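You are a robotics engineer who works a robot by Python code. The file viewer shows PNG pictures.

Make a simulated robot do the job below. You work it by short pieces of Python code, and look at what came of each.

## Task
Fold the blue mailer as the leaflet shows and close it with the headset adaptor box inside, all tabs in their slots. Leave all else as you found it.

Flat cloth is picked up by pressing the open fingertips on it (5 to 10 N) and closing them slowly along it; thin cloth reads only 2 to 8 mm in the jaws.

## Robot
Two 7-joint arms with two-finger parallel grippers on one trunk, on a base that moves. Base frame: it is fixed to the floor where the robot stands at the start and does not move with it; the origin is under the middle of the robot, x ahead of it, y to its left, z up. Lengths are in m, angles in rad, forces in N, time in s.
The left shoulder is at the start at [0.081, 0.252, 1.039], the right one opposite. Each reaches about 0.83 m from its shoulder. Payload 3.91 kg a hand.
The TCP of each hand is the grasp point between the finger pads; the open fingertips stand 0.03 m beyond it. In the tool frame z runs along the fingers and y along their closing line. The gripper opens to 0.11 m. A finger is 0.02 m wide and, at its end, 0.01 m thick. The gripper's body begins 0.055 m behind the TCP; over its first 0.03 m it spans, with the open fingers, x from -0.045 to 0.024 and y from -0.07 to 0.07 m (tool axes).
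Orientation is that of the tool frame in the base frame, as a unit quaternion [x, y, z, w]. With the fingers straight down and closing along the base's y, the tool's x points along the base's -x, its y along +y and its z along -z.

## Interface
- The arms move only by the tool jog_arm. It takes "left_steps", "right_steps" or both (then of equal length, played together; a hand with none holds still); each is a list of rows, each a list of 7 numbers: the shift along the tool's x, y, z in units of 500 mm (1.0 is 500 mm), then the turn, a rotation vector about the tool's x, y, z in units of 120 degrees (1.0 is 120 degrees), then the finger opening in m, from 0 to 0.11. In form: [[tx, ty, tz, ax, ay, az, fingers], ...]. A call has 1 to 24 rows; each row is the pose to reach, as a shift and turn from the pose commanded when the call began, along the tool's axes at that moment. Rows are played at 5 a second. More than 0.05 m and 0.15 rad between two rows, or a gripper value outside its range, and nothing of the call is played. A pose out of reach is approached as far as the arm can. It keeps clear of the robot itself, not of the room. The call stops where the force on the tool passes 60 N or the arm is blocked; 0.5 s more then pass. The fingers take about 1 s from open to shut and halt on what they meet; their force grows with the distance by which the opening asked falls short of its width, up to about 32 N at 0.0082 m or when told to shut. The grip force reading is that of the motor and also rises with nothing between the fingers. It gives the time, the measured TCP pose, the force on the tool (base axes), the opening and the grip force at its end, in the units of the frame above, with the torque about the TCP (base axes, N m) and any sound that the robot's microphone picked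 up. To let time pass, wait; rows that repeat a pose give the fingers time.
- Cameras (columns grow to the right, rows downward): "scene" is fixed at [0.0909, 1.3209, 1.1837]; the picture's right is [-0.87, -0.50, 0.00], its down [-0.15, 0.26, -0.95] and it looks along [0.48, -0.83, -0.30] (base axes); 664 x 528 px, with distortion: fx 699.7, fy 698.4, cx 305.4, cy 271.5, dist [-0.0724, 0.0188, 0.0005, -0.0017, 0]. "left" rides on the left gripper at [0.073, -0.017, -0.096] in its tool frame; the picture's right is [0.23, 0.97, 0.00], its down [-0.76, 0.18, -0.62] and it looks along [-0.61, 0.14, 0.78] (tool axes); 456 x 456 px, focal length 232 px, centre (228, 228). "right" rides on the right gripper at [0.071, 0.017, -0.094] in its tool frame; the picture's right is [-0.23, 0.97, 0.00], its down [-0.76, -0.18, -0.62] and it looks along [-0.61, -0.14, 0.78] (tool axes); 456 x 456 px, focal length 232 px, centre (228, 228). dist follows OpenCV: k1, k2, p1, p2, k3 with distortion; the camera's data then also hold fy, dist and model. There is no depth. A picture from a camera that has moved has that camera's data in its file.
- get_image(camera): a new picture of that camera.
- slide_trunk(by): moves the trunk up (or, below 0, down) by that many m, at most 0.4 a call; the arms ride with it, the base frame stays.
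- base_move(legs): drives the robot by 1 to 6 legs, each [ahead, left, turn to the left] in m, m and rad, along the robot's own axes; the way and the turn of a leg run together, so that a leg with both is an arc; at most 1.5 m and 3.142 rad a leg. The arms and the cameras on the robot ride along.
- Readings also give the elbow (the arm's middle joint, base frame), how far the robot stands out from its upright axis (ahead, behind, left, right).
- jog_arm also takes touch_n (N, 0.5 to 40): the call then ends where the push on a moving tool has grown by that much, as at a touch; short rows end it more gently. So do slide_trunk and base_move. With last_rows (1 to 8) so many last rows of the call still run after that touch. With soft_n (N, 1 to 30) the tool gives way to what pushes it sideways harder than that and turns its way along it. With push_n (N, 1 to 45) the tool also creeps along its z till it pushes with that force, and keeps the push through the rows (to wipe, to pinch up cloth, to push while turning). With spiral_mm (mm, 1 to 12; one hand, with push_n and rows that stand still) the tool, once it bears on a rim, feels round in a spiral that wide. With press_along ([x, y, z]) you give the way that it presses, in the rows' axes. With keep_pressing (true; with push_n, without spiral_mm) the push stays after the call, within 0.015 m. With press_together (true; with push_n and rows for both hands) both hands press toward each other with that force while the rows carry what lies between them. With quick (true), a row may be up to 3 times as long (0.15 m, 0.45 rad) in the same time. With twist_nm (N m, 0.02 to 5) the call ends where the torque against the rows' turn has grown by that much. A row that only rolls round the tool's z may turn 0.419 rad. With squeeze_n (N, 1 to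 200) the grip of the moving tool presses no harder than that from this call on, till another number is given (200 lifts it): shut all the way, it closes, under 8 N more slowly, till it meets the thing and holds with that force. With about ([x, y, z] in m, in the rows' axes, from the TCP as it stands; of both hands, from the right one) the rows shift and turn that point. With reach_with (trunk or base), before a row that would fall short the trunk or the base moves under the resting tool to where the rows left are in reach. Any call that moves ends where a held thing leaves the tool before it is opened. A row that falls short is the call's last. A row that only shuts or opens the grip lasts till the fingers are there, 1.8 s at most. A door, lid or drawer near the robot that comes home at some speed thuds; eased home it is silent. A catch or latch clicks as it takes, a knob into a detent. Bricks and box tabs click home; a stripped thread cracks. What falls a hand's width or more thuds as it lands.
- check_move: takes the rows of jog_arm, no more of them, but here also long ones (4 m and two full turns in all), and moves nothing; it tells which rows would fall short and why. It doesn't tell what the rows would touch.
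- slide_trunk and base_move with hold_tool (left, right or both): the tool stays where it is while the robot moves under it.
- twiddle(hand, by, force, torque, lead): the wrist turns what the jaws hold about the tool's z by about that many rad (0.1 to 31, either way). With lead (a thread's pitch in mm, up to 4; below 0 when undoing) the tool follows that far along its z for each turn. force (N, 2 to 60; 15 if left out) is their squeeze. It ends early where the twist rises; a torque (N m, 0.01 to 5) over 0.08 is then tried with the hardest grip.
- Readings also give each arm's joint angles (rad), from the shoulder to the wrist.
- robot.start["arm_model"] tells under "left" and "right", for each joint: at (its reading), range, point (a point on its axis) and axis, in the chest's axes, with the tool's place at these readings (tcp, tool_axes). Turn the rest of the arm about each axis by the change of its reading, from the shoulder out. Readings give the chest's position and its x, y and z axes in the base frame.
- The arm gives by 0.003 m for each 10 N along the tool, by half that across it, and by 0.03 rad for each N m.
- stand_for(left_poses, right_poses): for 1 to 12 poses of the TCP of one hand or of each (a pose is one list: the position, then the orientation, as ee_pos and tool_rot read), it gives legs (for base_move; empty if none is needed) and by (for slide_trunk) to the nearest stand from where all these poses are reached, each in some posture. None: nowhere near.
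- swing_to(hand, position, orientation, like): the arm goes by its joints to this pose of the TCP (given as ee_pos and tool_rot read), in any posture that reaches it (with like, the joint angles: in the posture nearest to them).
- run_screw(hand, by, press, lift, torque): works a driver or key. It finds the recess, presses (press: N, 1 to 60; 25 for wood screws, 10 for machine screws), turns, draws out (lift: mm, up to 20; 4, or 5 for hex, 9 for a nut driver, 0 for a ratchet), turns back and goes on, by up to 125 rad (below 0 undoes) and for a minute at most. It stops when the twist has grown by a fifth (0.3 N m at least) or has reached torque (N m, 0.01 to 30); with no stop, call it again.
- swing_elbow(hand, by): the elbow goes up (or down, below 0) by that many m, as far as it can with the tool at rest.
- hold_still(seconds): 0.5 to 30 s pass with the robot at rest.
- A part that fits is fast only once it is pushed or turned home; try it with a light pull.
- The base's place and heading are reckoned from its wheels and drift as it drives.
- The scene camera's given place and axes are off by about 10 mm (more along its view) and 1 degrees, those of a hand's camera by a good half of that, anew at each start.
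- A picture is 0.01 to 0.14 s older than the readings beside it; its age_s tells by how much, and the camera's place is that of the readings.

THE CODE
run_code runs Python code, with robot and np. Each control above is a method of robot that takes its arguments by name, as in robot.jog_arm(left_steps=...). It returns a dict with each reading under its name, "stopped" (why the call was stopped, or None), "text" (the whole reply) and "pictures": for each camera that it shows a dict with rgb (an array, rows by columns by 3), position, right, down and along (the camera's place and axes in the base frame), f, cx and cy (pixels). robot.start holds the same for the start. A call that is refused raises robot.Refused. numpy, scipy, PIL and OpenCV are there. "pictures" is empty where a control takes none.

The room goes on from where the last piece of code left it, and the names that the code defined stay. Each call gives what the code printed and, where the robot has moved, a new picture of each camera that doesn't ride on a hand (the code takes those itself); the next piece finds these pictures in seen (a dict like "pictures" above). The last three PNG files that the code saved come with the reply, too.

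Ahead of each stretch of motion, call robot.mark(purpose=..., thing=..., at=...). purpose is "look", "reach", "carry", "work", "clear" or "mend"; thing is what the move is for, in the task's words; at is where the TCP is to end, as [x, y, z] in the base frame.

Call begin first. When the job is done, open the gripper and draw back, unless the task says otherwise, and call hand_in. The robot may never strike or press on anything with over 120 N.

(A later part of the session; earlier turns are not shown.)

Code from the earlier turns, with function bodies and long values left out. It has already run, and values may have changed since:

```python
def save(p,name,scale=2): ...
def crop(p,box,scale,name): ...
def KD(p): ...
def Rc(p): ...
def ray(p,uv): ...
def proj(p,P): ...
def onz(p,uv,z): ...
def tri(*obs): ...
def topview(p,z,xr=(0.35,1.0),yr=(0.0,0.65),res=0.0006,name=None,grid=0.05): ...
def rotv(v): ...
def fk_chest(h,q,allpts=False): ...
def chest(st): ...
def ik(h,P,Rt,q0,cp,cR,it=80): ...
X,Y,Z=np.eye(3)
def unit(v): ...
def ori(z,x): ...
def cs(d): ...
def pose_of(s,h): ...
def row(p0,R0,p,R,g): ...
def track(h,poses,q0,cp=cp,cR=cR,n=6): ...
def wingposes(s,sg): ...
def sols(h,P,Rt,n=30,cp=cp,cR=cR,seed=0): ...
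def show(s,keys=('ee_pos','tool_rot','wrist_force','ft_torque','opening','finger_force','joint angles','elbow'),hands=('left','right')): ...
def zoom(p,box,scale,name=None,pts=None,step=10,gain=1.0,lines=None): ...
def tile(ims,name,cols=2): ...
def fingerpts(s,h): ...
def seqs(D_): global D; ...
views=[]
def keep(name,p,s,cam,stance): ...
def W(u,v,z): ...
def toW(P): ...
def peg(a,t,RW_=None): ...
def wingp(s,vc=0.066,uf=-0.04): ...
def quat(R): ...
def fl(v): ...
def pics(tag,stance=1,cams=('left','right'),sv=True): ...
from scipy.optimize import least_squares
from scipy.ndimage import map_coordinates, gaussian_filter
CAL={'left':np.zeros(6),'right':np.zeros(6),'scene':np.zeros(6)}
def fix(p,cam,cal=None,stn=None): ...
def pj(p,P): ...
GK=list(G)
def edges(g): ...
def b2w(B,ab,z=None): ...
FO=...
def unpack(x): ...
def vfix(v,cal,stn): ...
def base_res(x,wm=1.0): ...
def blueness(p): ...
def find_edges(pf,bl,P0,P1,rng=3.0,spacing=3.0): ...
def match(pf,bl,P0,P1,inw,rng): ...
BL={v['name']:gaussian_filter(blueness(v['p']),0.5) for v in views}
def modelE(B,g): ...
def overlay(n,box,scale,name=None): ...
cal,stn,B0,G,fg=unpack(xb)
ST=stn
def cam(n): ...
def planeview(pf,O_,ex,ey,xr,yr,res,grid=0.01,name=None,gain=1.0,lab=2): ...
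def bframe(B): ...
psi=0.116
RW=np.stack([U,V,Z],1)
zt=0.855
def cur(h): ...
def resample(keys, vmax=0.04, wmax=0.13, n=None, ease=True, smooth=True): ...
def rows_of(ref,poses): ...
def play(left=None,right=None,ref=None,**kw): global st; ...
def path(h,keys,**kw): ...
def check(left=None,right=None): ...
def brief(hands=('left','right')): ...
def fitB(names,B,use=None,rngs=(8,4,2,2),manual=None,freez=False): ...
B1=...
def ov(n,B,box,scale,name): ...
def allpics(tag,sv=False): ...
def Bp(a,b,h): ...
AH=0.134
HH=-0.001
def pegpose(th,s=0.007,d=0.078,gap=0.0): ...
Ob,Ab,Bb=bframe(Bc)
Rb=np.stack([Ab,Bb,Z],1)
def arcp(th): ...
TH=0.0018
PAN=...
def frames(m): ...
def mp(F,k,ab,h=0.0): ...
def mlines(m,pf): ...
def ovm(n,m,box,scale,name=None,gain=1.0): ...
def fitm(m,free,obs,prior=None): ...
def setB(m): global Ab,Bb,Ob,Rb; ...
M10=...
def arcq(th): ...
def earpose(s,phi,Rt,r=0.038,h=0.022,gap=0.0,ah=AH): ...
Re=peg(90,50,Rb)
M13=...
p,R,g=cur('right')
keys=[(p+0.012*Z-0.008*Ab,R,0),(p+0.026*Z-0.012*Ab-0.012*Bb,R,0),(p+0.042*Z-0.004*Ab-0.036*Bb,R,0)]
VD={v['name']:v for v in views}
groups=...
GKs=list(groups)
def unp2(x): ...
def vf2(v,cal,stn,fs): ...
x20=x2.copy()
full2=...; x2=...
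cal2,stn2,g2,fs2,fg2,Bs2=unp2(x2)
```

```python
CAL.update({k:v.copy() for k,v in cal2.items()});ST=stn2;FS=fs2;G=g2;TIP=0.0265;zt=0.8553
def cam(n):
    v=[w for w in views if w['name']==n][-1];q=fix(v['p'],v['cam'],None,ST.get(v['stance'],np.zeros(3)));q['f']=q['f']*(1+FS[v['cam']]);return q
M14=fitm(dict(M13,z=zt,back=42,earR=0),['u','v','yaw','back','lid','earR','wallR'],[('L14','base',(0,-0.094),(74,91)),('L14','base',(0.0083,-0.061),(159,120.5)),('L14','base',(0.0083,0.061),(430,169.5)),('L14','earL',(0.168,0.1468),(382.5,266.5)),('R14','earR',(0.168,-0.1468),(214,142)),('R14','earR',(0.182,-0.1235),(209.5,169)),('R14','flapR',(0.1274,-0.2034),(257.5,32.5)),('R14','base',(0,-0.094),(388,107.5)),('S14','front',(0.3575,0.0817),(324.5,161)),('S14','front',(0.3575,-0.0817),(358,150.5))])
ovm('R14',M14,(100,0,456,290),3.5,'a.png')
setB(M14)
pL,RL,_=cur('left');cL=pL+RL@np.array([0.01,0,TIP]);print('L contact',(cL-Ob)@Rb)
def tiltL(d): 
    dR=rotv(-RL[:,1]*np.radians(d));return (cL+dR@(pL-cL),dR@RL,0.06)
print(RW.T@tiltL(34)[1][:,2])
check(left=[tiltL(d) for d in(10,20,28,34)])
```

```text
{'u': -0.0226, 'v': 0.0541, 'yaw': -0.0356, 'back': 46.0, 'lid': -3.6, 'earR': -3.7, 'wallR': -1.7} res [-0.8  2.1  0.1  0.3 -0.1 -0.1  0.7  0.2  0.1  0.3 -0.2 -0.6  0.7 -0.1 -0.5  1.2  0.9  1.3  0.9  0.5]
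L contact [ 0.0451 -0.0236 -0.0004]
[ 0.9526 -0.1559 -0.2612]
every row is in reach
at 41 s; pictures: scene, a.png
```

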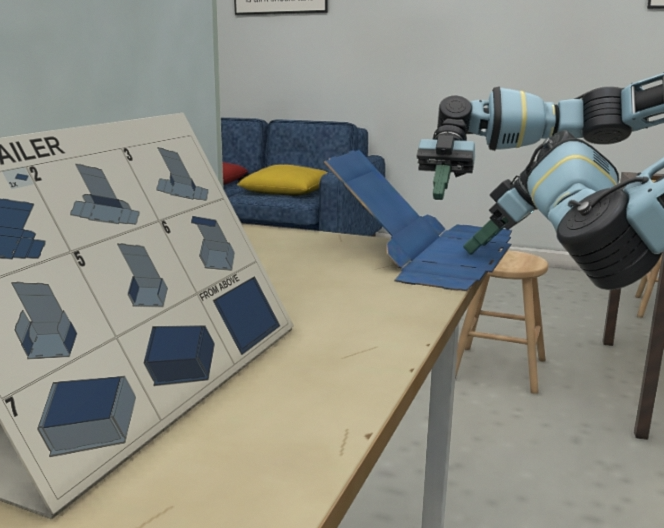

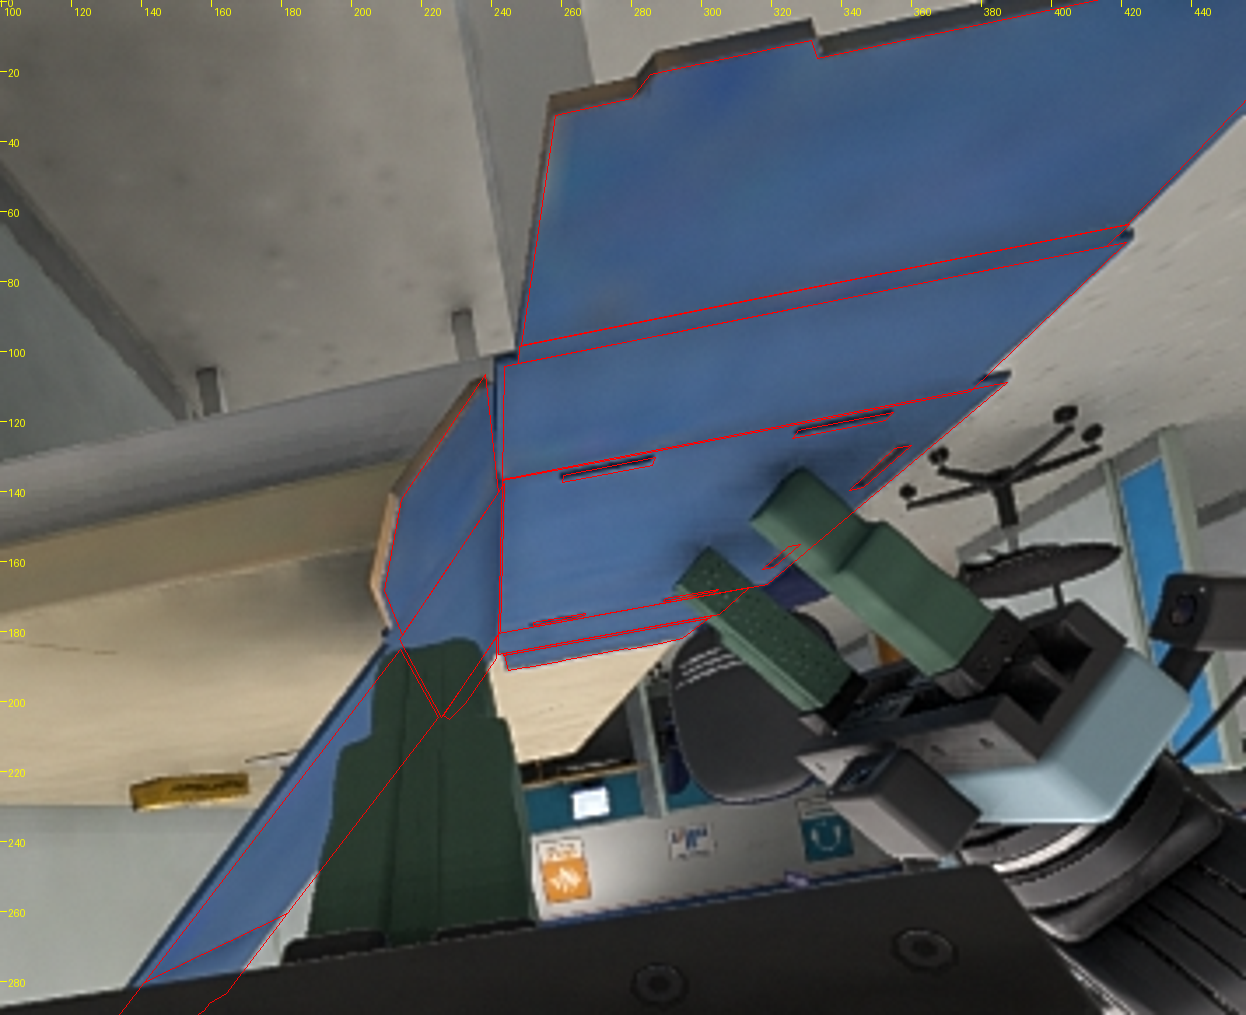

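```python
robot.mark(purpose='mend',thing='blue mailer (hold the base)',at=fl(tiltL(34)[0]))
seq=[tiltL(d) for d in(2,6,11,16,21,26,30,33,34)]
play(left=seq,push_n=18,press_along=fl(RL.T@(-Z)),keep_pressing=True);brief(['left'])
def pegp(th,Rt,s=0.014,d=0.074,gap=0.0):
    c,s_=cs(th);n=-s_*Ab+c*Z;e=c*Ab+s_*Z;off=0.010*abs(s_)+0.0141*abs(c)+0.001+gap
    return (Bp(AH,-0.082,HH)+d*e-off*n+(s-TIP)*Rt[:,2],Rt,0.0)
Ra=peg(76,45,Rb)
k0=pegp(44,Ra,gap=0.008,s=-0.022);k1=pegp(44,Ra,gap=0.006)
arcR=[pegp(th,peg(np.interp(th,[44,120],[76,90]),45,Rb),s=np.interp(th,[44,120,160],[0.014,0.016,0.022])) for th in(47,53,62,72,83,94,105,116,127,137,146,152,156)]
seq=path('right',[k0],vmax=0.02)
check(right=seq+[k1]+arcR)
robot.mark(purpose='mend',thing='blue mailer (back wall)',at=fl(k1[0]))
play(right=seq);brief()
allpics('15',sv=True)
```

```text
t 43.5 stopped None {}
  left W [-0.0002  0.0302  0.8683] z [ 0.9542 -0.1601 -0.2526] F(W) [-0.5246 -1.0463 17.4   ] T [0.16, -0.46, 0.01] open 0.06 grip 0.0 q [ 1.04  0.24 -1.49  1.77 -0.61 -1.34  1.49]
every row is in reach
t 45.5 stopped None {}
  left W [0.0019 0.0304 0.8699] z [ 0.9571 -0.1604 -0.2413] F(W) [-0.2102 -0.0762 22.1   ] T [0.25, -0.56, 0.03] open 0.0599 grip 0.2 q [ 1.04  0.24 -1.48  1.76 -0.62 -1.33  1.5 ]
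  right W [ 0.1687 -0.0685  0.9219] z [ 0.1983  0.6787 -0.7071] F(W) [ 0.6606 -0.379   1.2   ] T [0.05, 0.02, -0.04] open 0.0001 grip 24.4 q [ 1.47  0.44 -1.04  1.02  1.68 -1.11 -1.  ]
at 46 s; pictures: scene, l.png, r.png
```

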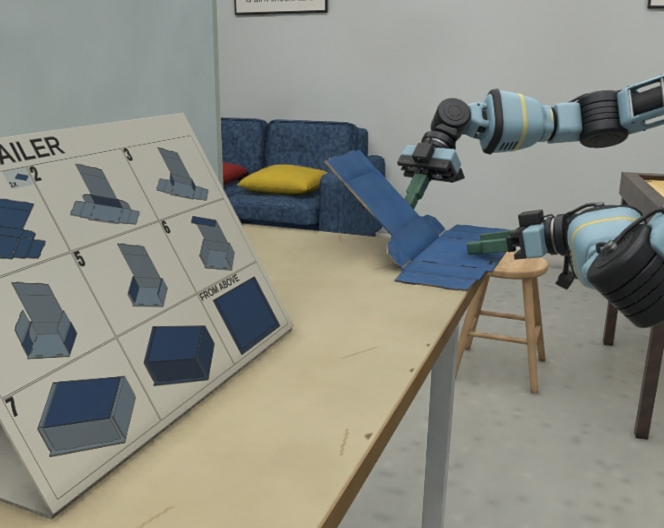

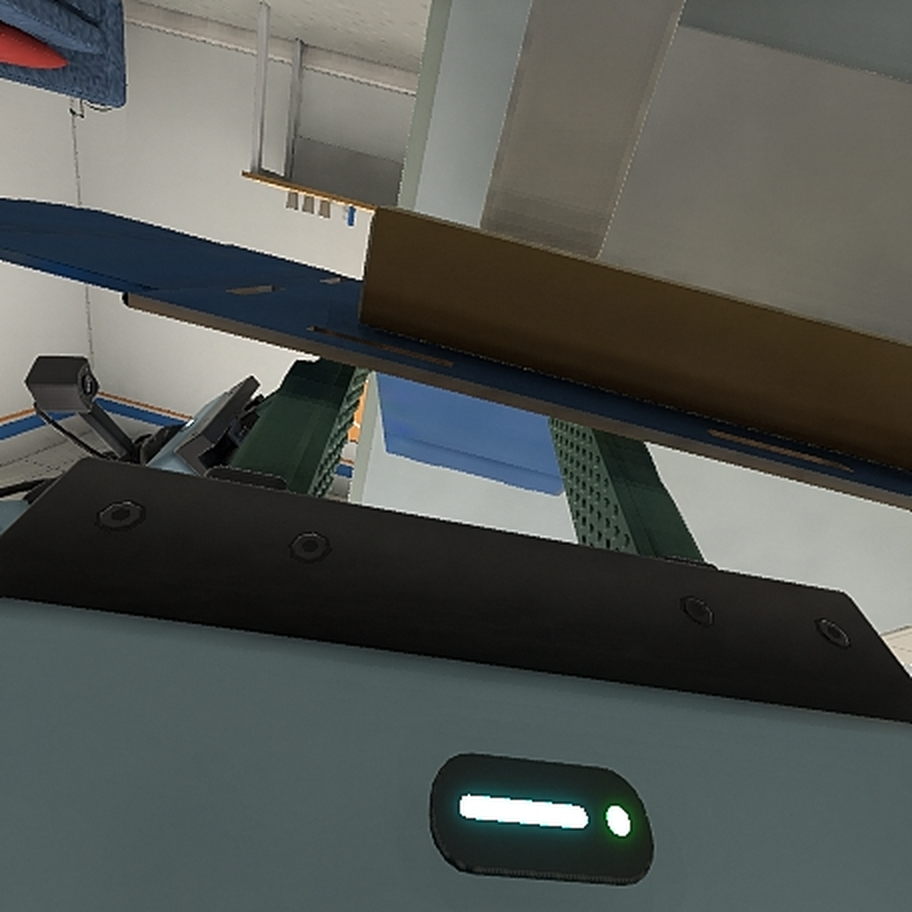

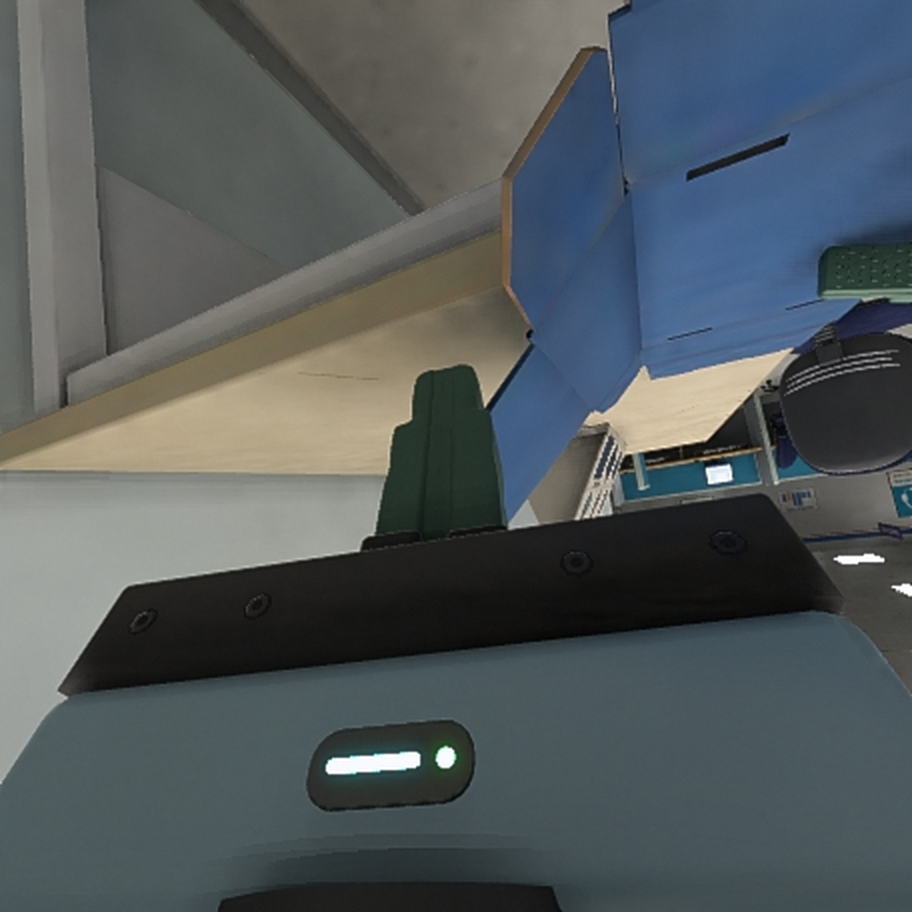

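```python
ovm('R15',M14,(150,0,456,290),3.5,'a.png')
robot.mark(purpose='work',thing='blue mailer (back wall)',at=fl(arcR[-1][0]))
seq=path('right',[k1],vmax=0.014,ease=False)+arcR+[arcR[-1]]*2
play(right=seq);brief()
allpics('16',sv=False);save(R16,'r.png');zoom(S16,(380,130,620,330),5,'s.png');
```

```text
t 49.4 stopped None {'left_mean force': [-0.41, 0.51, 21.86], 'right_mean force': [11.33, -3.31, 11.79]}
  left W [0.002  0.03   0.8698] z [ 0.9569 -0.1633 -0.2401] F(W) [-1.3973  0.9682 21.3   ] T [0.24, -0.64, 0.01] open 0.0599 grip 0.1 q [ 1.04  0.24 -1.49  1.76 -0.62 -1.33  1.5 ]
  right W [ 0.0528 -0.0362  0.9103] z [ 0.0402  0.7115 -0.7015] F(W) [10.3223 -4.7265 10.6   ] T [0.06, -0.2, -0.15] open 0.0001 grip 23.7 q [ 1.34  0.62 -1.09  1.51  1.68 -1.09 -0.92]
at 49 s; pictures: scene, a.png, r.png, s.png
```

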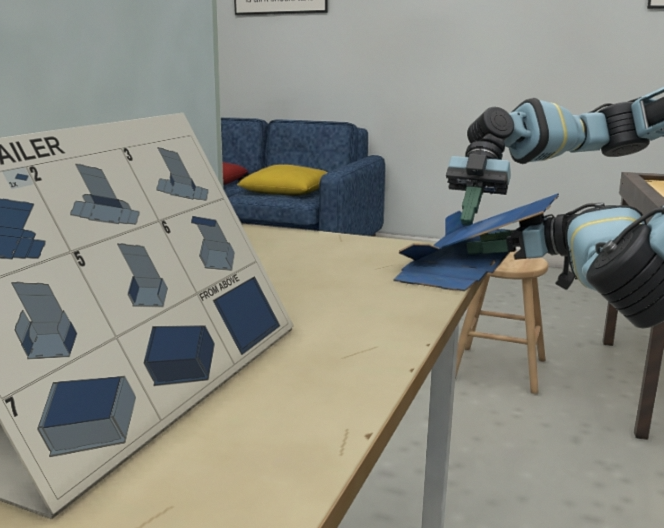

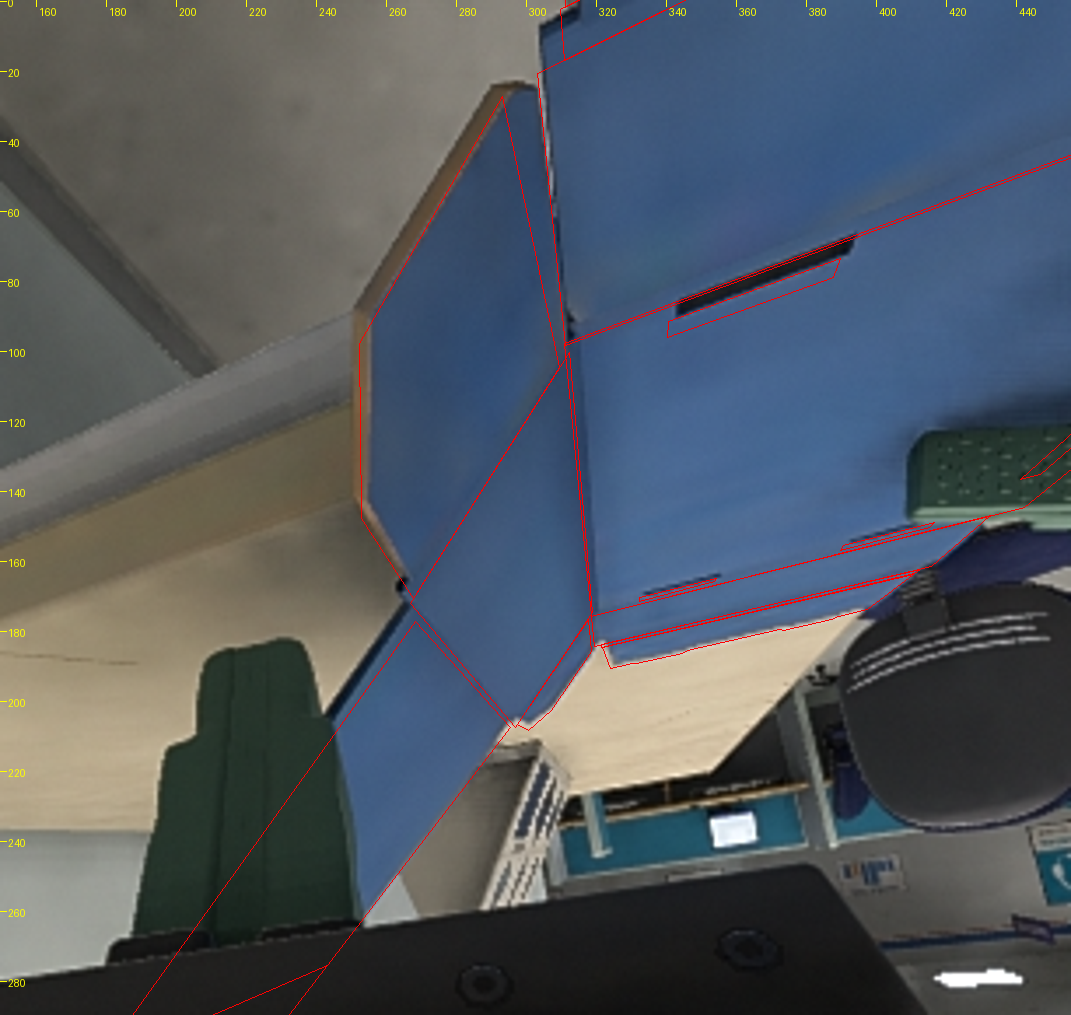

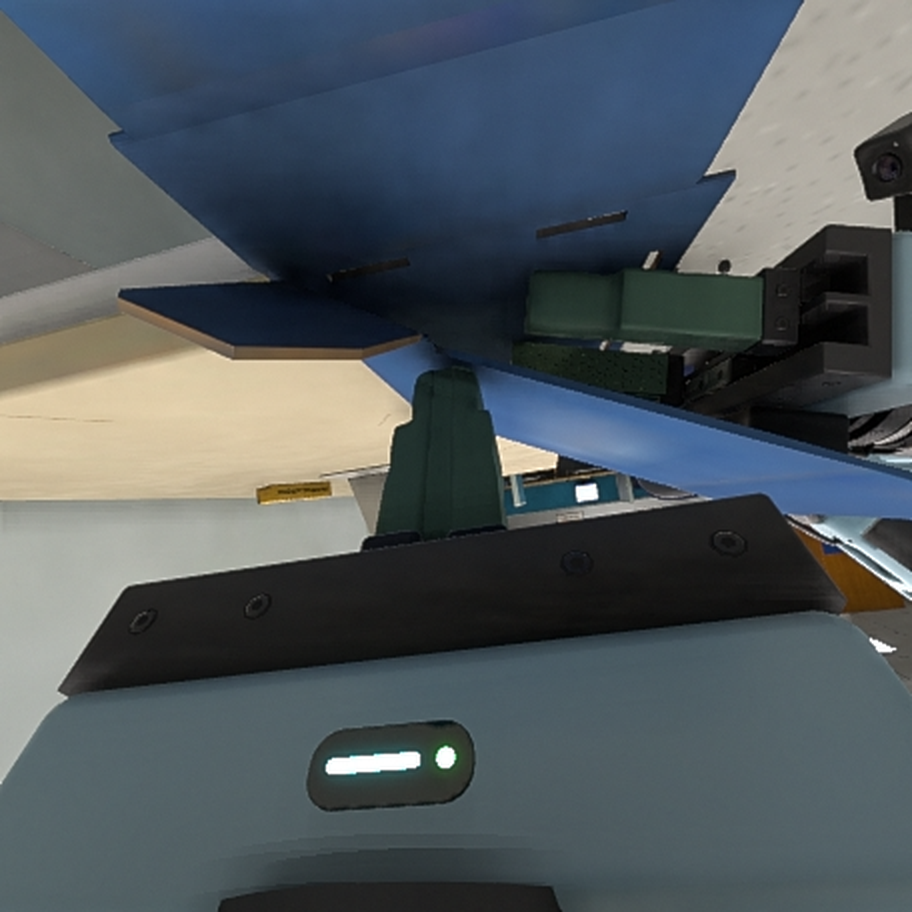

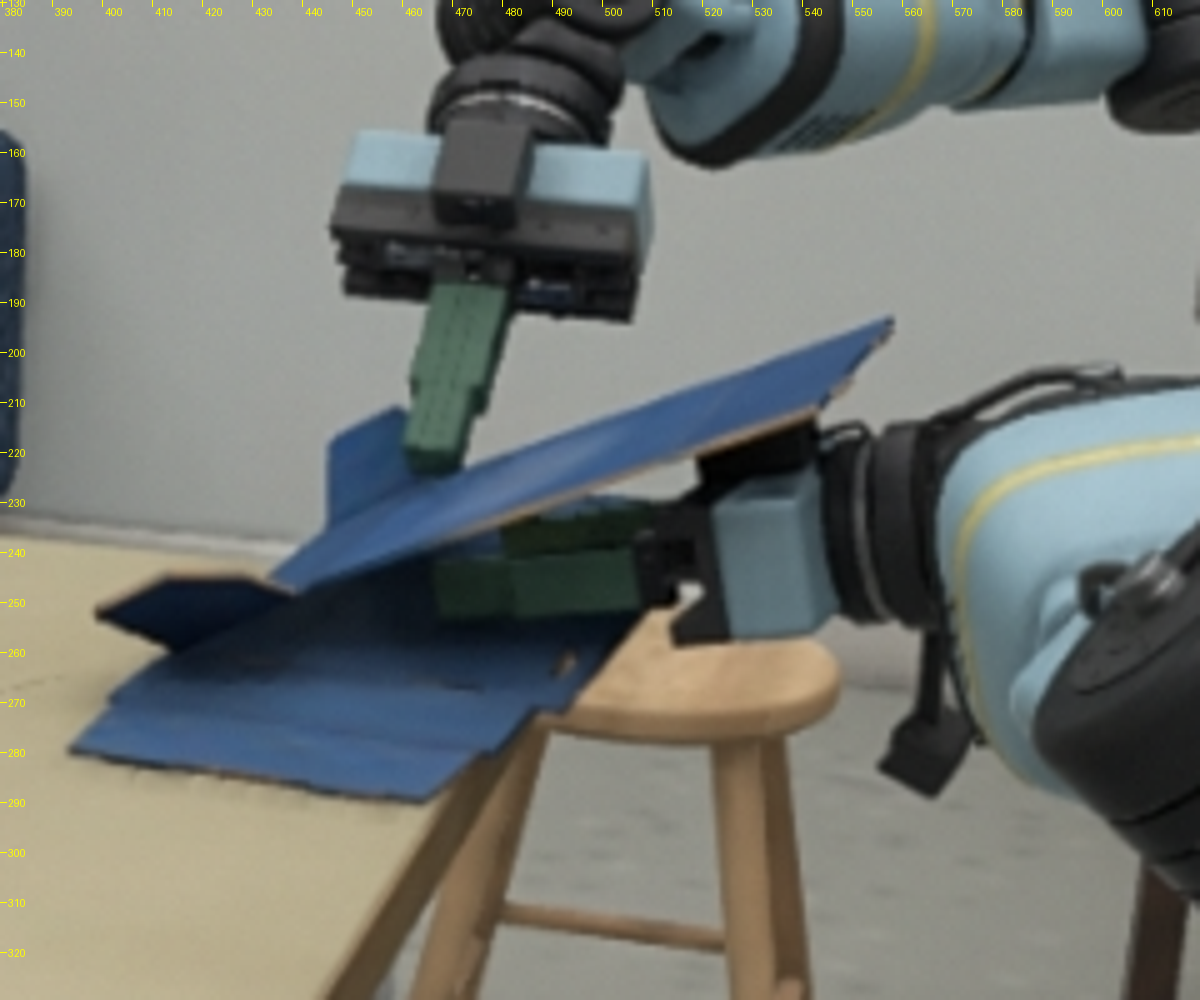

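```python
M16=fitm(dict(M14,back=150,lid=0,earR=-40,earL=-40),['u','v','yaw','back','lid','earR','earL'],[('R16','base',(0,-0.094),(367.5,87)),('R16','base',(0.0271,-0.0887),(313.5,105.5)),('R16','base',(0.117,-0.0887),(164,137)),('R16','earR',(0.168,-0.1468),(117,174)),('R16','earR',(0.182,-0.1235),(182,174)),('S16','front',(0.3575,0.0817),(543,211)),('S16','front',(0.3575,-0.0817),(558,193)),('S16','earL',(0.168,0.1468),(413,245)),('S16','earL',(0.182,0.1235),(429,245)),('S16','lid',(0.187,0.0817),(438,247.5)),('S16','flapL',(0.1274,0.2034),(393.5,279)),('S16','flapL',(0.0168,0.2034),(464,289.5))])
ovm('S16',M16,(380,130,620,330),5,'s.png');ovm('R16',M16,(0,0,456,290),3,'a.png');
```

```text
{'u': -0.0274, 'v': 0.0555, 'yaw': -0.072, 'back': 149.5, 'lid': 4.2, 'earR': -30.8, 'earL': -29.8} res [ 0.1  0.7  0.  -0.8  0.1 -0.9  1.3 -0.1 -2.   0.  -2.1  0.5 -2.3  0.6  0.5 -0.1 -0.9  0.1  3.6 -0.8  0.2  0.   0.6  0. ]
at 49 s; pictures: s.png, a.png
```

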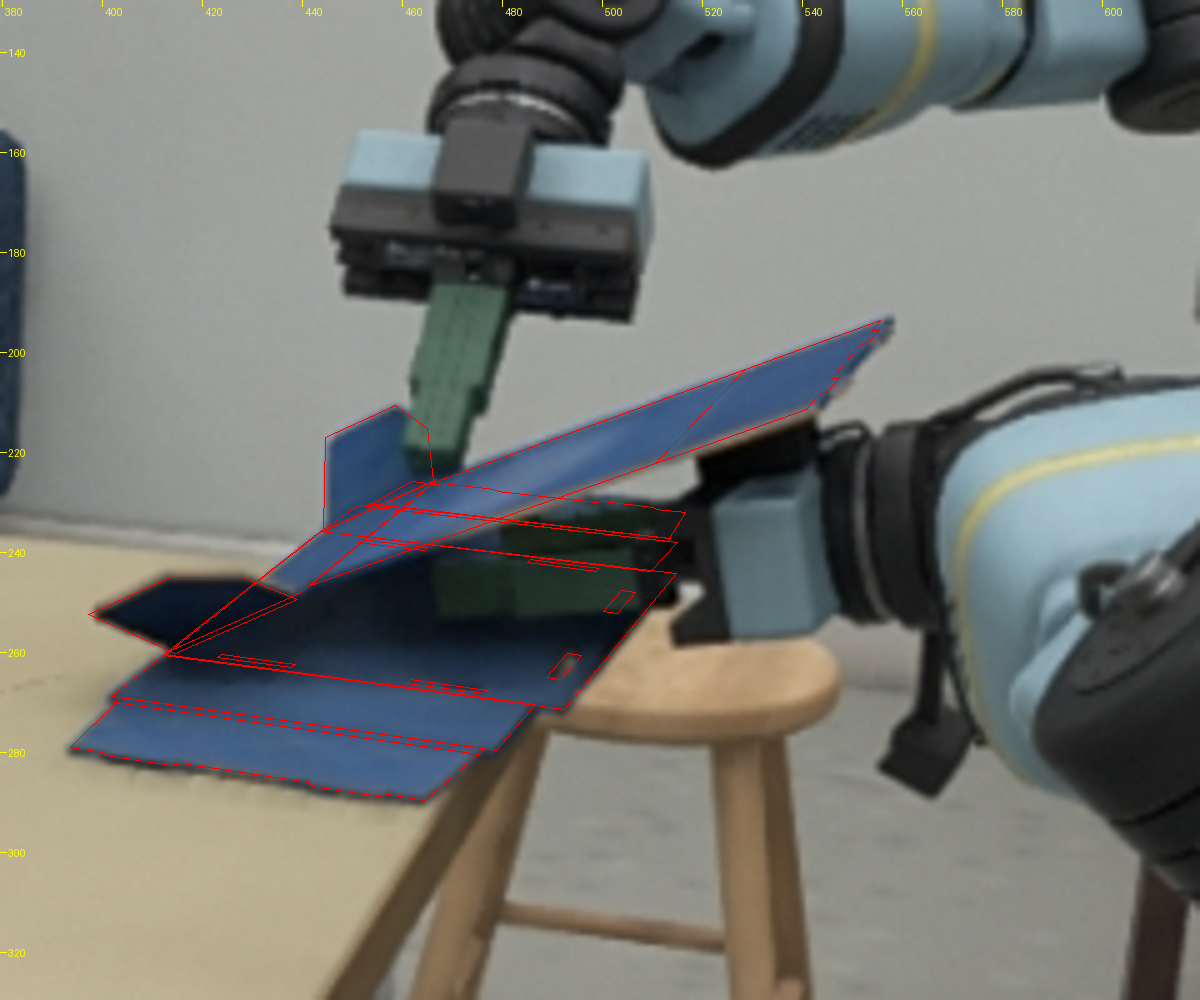

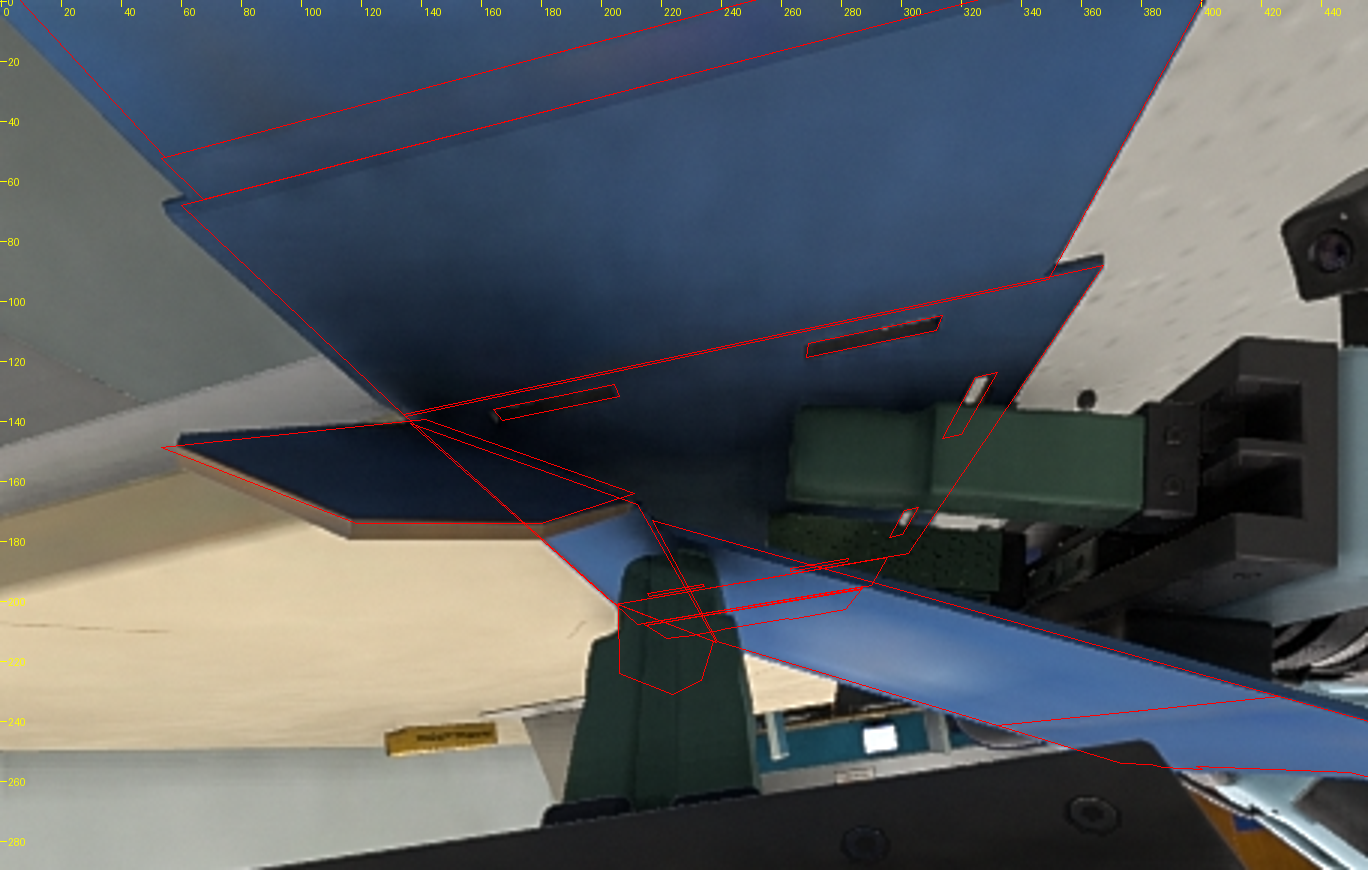

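```python
setB(dict(u=-0.026,v=0.0553,yaw=-0.06))
back=[pegp(th,peg(np.interp(th,[44,120],[76,90]),45,Rb),s=np.interp(th,[44,120,160],[0.012,0.015,0.021])) for th in(151,143,132,120,108,96,85,76,70)]
robot.mark(purpose='mend',thing='blue mailer (back wall)',at=fl(back[-1][0]))
p,R,g=cur('right')
play(right=back+[back[-1]]*2,ref={'right':arcR[-1]});brief()
allpics('17',sv=False);save(R17,'r.png');zoom(S17,(360,100,600,330),5,'s.png');
```

```text
t 51.7 stopped None {'left_mean force': [0.26, -0.01, 20.6], 'right_mean force': [0.14, 0.18, -0.22]}
  left W [0.0021 0.0304 0.8699] z [ 0.9562 -0.1632 -0.2429] F(W) [-0.1572 -0.4851 20.6   ] T [0.24, -0.57, 0.01] open 0.0599 grip 0.0 q [ 1.04  0.24 -1.48  1.76 -0.62 -1.33  1.5 ]
  right W [ 0.1425 -0.0452  0.9279] z [ 0.1533  0.6929 -0.7045] F(W) [-0.2334 -0.2748  0.    ] T [0.0, 0.02, 0.01] open 0.0001 grip 24.5 q [ 1.45  0.47 -1.07  1.15  1.68 -1.1  -0.94]
at 52 s; pictures: scene, r.png, s.png
```

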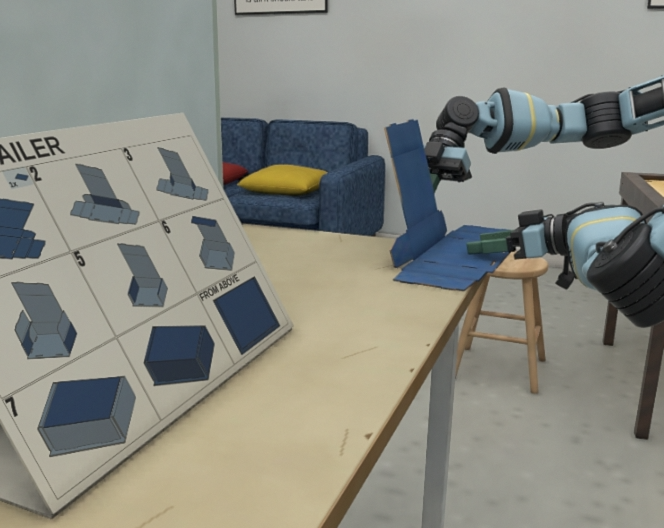

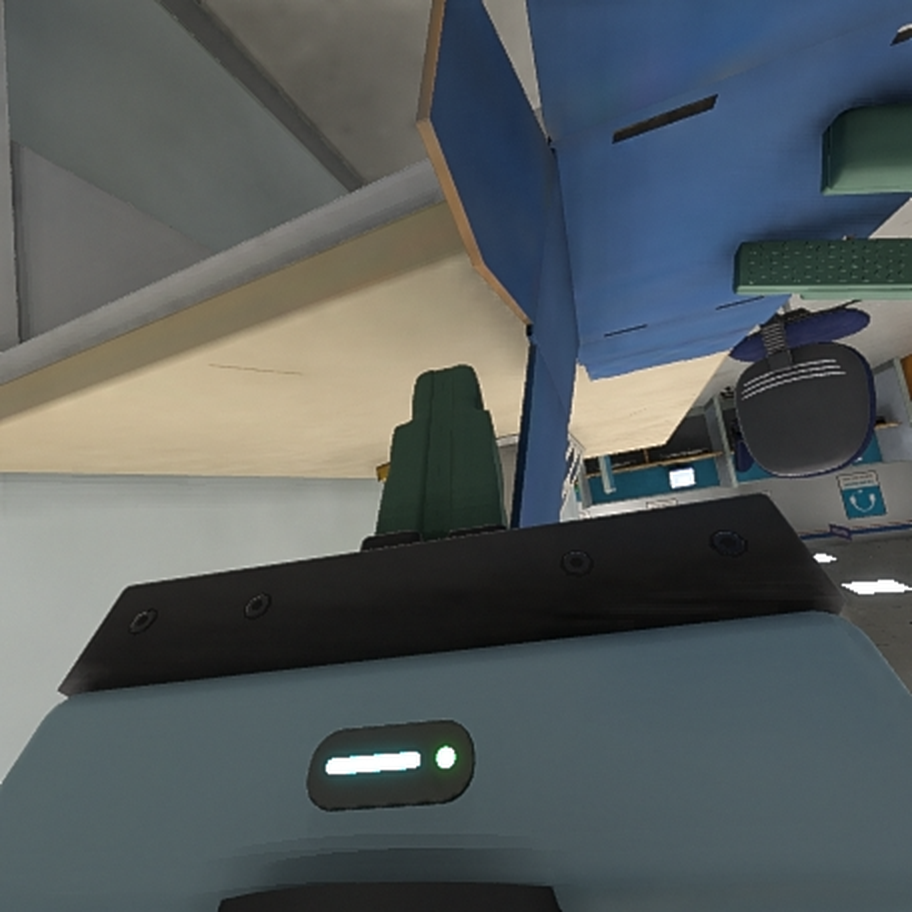

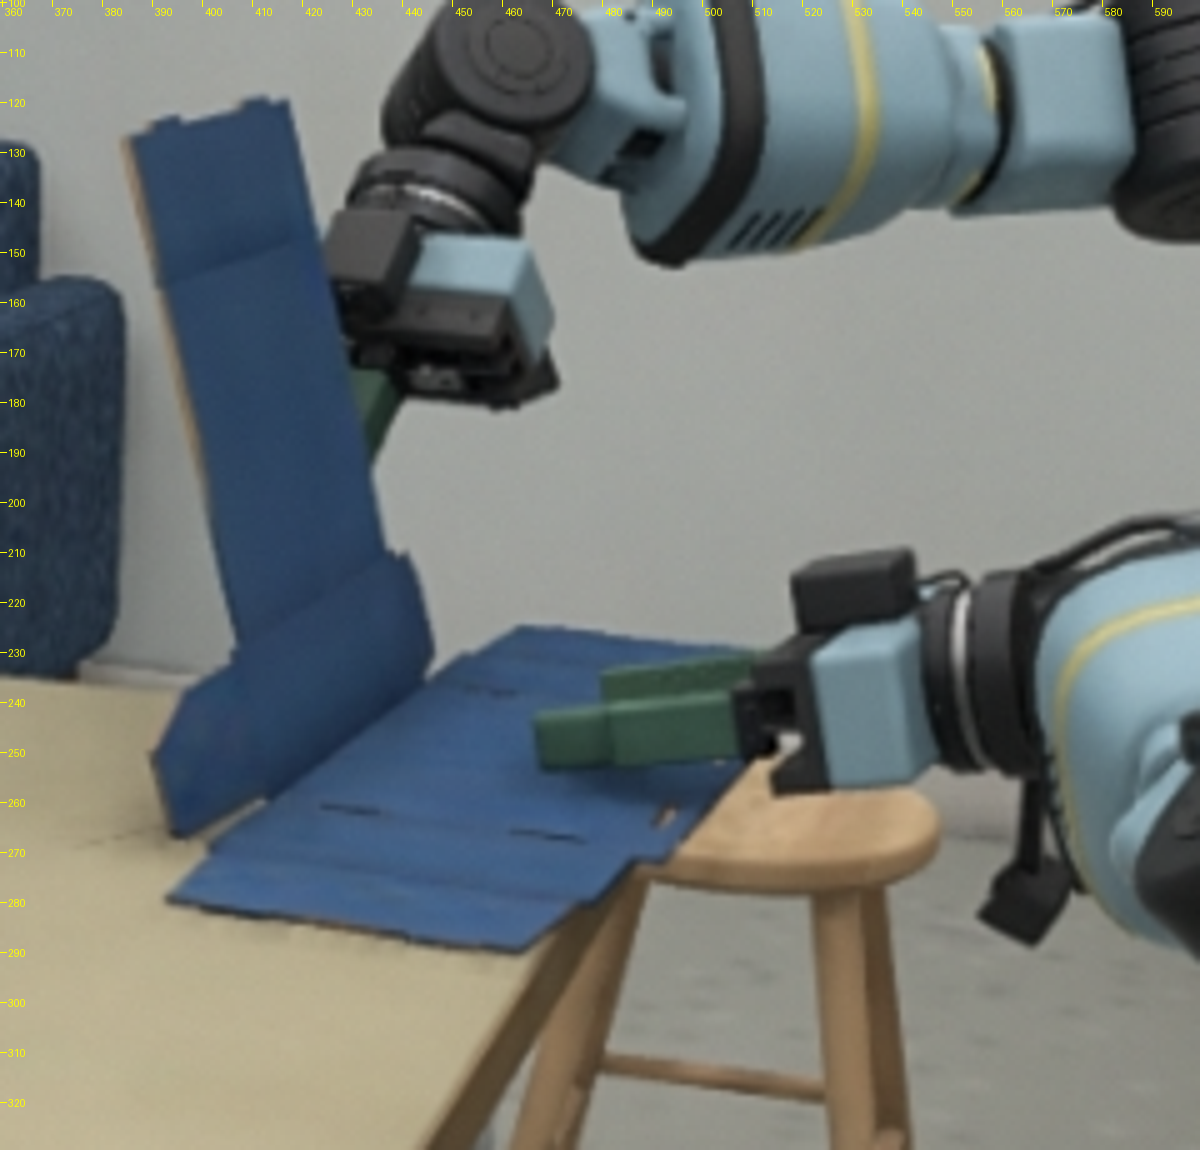

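```python
M17=fitm(dict(M16,back=78,lid=0,earR=-15,earL=-15),['u','v','yaw','back','lid','front','earR','earL'],[('R17','base',(0.0915,-0.0887),(358.5,47.5)),('R17','base',(0.117,-0.0887),(306,66)),('R17','earR',(0.168,-0.1468),(215,59)),('R17','earR',(0.182,-0.1235),(242,131)),('R17','lid',(0.187,-0.0817),(268,173)),('S17','front',(0.3575,0.0817),(386.5,127.5)),('S17','front',(0.3575,-0.0817),(417,120)),('S17','front',(0.308,0.0817),(392.5,157)),('S17','earL',(0.168,0.1468),(390,251.5)),('S17','earL',(0.182,0.1235),(396.5,237.5)),('S17','lid',(0.187,0.0817),(407,229)),('S17','flapL',(0.1274,0.2034),(393,279)),('S17','flapL',(0.0168,0.2034),(464,289.5))])
ovm('S17',M17,(360,100,600,330),5,'s.png');ovm('R17',M17,(150,0,456,290),3.5,'a.png');
```

```text
{'u': -0.0281, 'v': 0.0574, 'yaw': -0.0803, 'back': 74.0, 'lid': 0.5, 'front': -0.2, 'earR': -12.4, 'earL': -13.4} res [-1.   0.   0.4 -0.3  0.6  0.6 -1.2 -0.7  0.2 -1.9 -0.4  1.   0.9  0.8  0.2  1.1  0.1 -1.5 -0.4  0.5  1.2 -0.   0.   0.1 -0.3  0.3]
at 52 s; pictures: s.png, a.png
```

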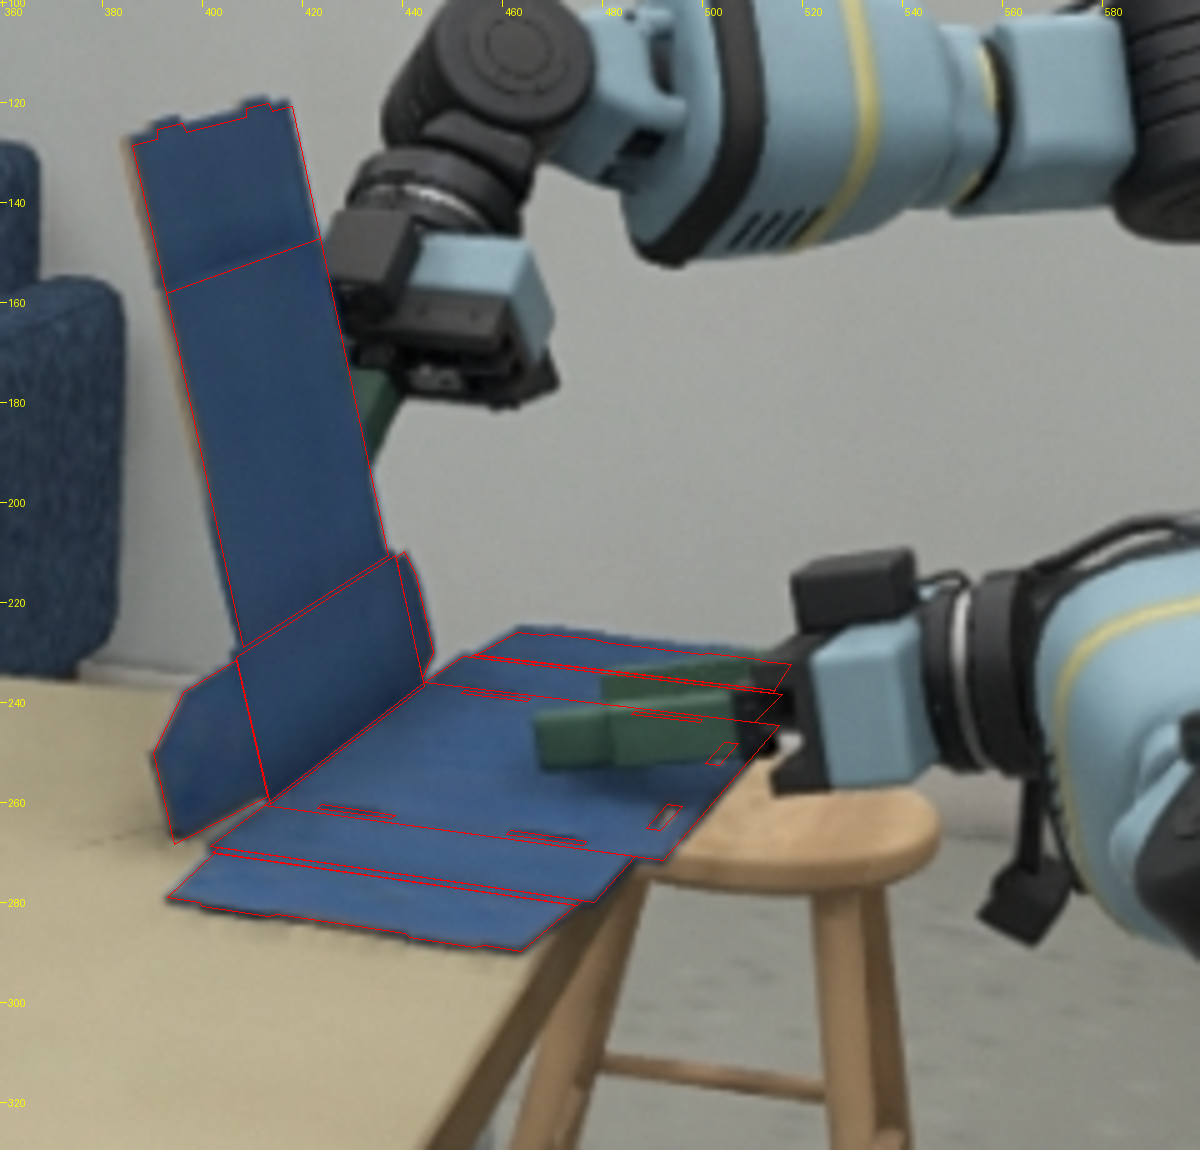

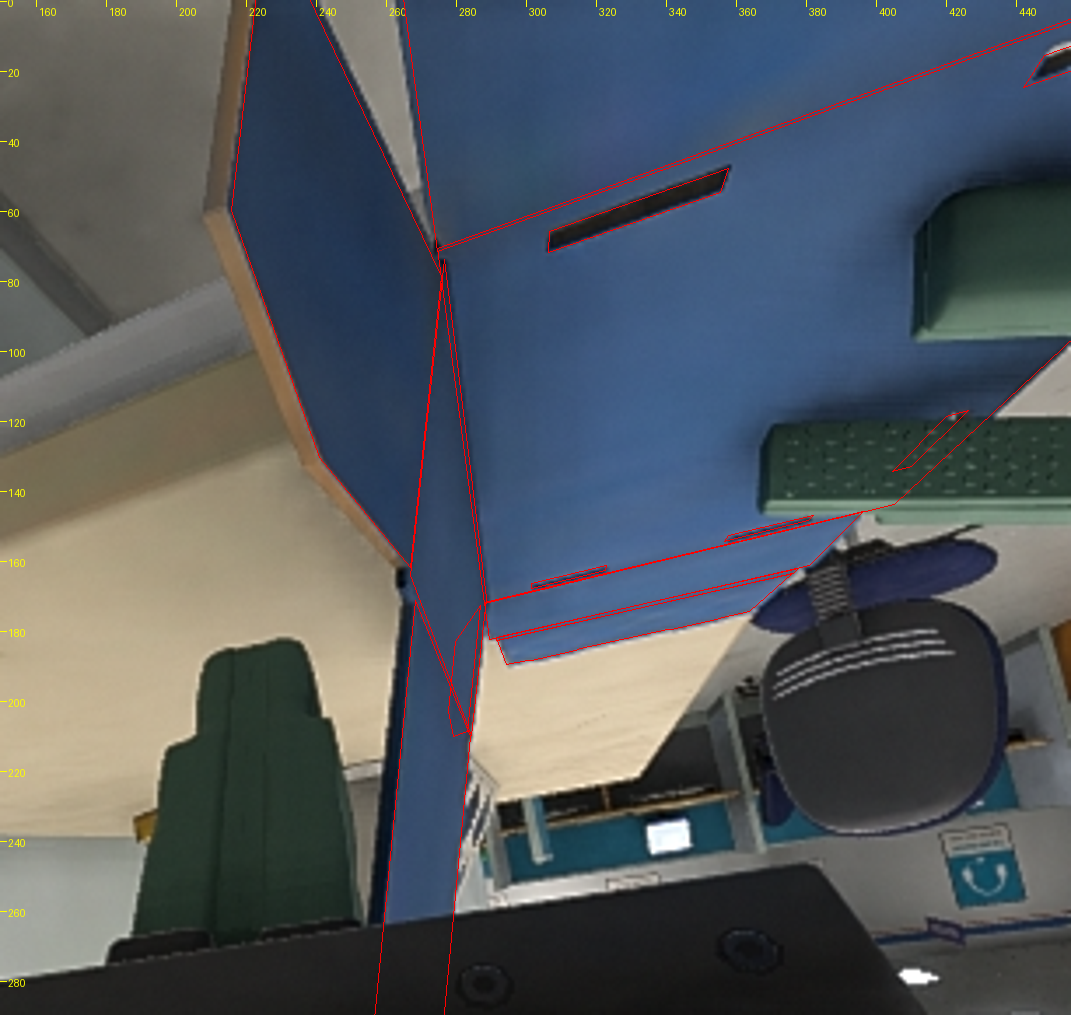

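```python
from matplotlib.path import Path as MPath
def samp(ol,d=0.003):
    ol=np.array(ol);pts=[]
    for i in range(len(ol)):
        a,b=ol[i],ol[(i+1)%len(ol)];n=max(1,int(np.linalg.norm(b-a)/0.001));pts+=list(a+(b-a)*np.arange(n)[:,None]/n)
    g=np.stack(np.meshgrid(np.arange(ol[:,0].min(),ol[:,0].max(),d),np.arange(ol[:,1].min(),ol[:,1].max(),d)),-1).reshape(-1,2)
    pts+=list(g[MPath(ol).contains_points(g)]);pts=np.array(pts);return np.c_[pts,np.full(len(pts),-TH/2)]
SP={k:samp(v[3]) for k,v in PAN.items()}
tb=[(u,v,z) for u in np.arange(0,0.3,0.004) for v in np.arange(-0.005,0.4,0.004) for z in([zt-0.002] if u>0 and v>-0.005 else np.arange(zt-0.027,zt-0.001,0.005))]
TB=np.array([W(*t) for t in tb])
def gboxes(h,g):
    s=-1 if h=='left' else 1;o={}
    for n,sg in(('+',1),('-',-1)):
        o['tip'+n]=((0,sg*(g/2+0.005),0.014),(0.01,0.005,0.0125));o['fing'+n]=((0,sg*(g/2+0.007),-0.0265),(0.011,0.007,0.0285))
    o['body']=((0,0,-0.083),(0.025,max(0.056,g/2+0.016),0.028));o['mod']=((-0.034,0,-0.088),(0.012,0.017,0.024))
    o['cam']=((0.079,s*0.02,-0.115),(0.02,0.018,0.02));o['brk']=((0.045,s*0.01,-0.125),(0.02,0.015,0.01));o['wrist']=((0,0,-0.17),(0.042,0.042,0.06))
    return o
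def clearance(h,pose,m,thr=0.012,extra=None):
    p,R,g=pose;F=frames(m);cl={k:SP[k]@F[k][0].T+F[k][1] for k in SP};cl['table']=TB
    if extra: cl.update(extra)
    out=[]
    for k,pts in cl.items():
        Q=(pts-p)@R
        for n,(c,hs) in gboxes(h,g).items():
            q=np.abs(Q-c)-hs;d=(np.linalg.norm(np.maximum(q,0),axis=1)+np.minimum(q.max(1),0)).min()-(TH/2 if k in SP else 0)
            if d<thr: out.append((round(d*1000,1),n,k))
    return sorted(out)
def gcloud(h,pose):
    p,R,g=pose;o=[]
    for n,(c,hs) in gboxes(h,g).items():
        o.append(np.stack(np.meshgrid(*[np.linspace(c[i]-hs[i],c[i]+hs[i],max(2,int(hs[i]/0.003))) for i in range(3)]),-1).reshape(-1,3))
    return np.concatenate(o)@R.T+p
def earp(s,phi,m,Rt,r=0.04,hh=0.02,gap=0.0,backang=None):
    k='ear'+('L' if s>0 else 'R');mm=dict(m);mm[k]=phi
    if backang is not None: mm['back']=backang
    F=frames(mm);n=-F[k][0][:,2];C=mp(F,k,(0.134+hh,s*(0.09+r)),-TH)
    off=0.01*abs(n@Rt[:,0])+0.0095*abs(n@Rt[:,1])
    return (C+n*(off+gap)-TIP*Rt[:,2],Rt,0.0),mm
setB(M17);Re=peg(90,50,Rb)
Lc={'L':gcloud('left',cur('left'))}
ek0,_=earp(-1,-13,M17,peg(85,48,Rb),r=0.03,hh=0.048,gap=0.009);ek1,_=earp(-1,-13,M17,Re,gap=0.008)
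seqa=path('right',[ek0,ek1],vmax=0.015)
for q in seqa: print(clearance('right',q,M17,extra=Lc))
ear=[earp(-1,f,M17,Re,backang=np.interp(f,[-13,0,60,90,145],[74,80,79,74,69])) for f in(-13,0,15,30,45,60,75,90,105,120,133,142,146)]
for q,mm in ear: print(mm['earR'],clearance('right',q,mm,extra=Lc))
check(right=seqa+[e[0] for e in ear])
```

```text
Traceback (most recent call last):
  File "code45", line 2, in <module>
    from matplotlib.path import Path as MPath
ModuleNotFoundError: No module named 'matplotlib'
at 52 s; pictures: none, as the robot has not moved
```

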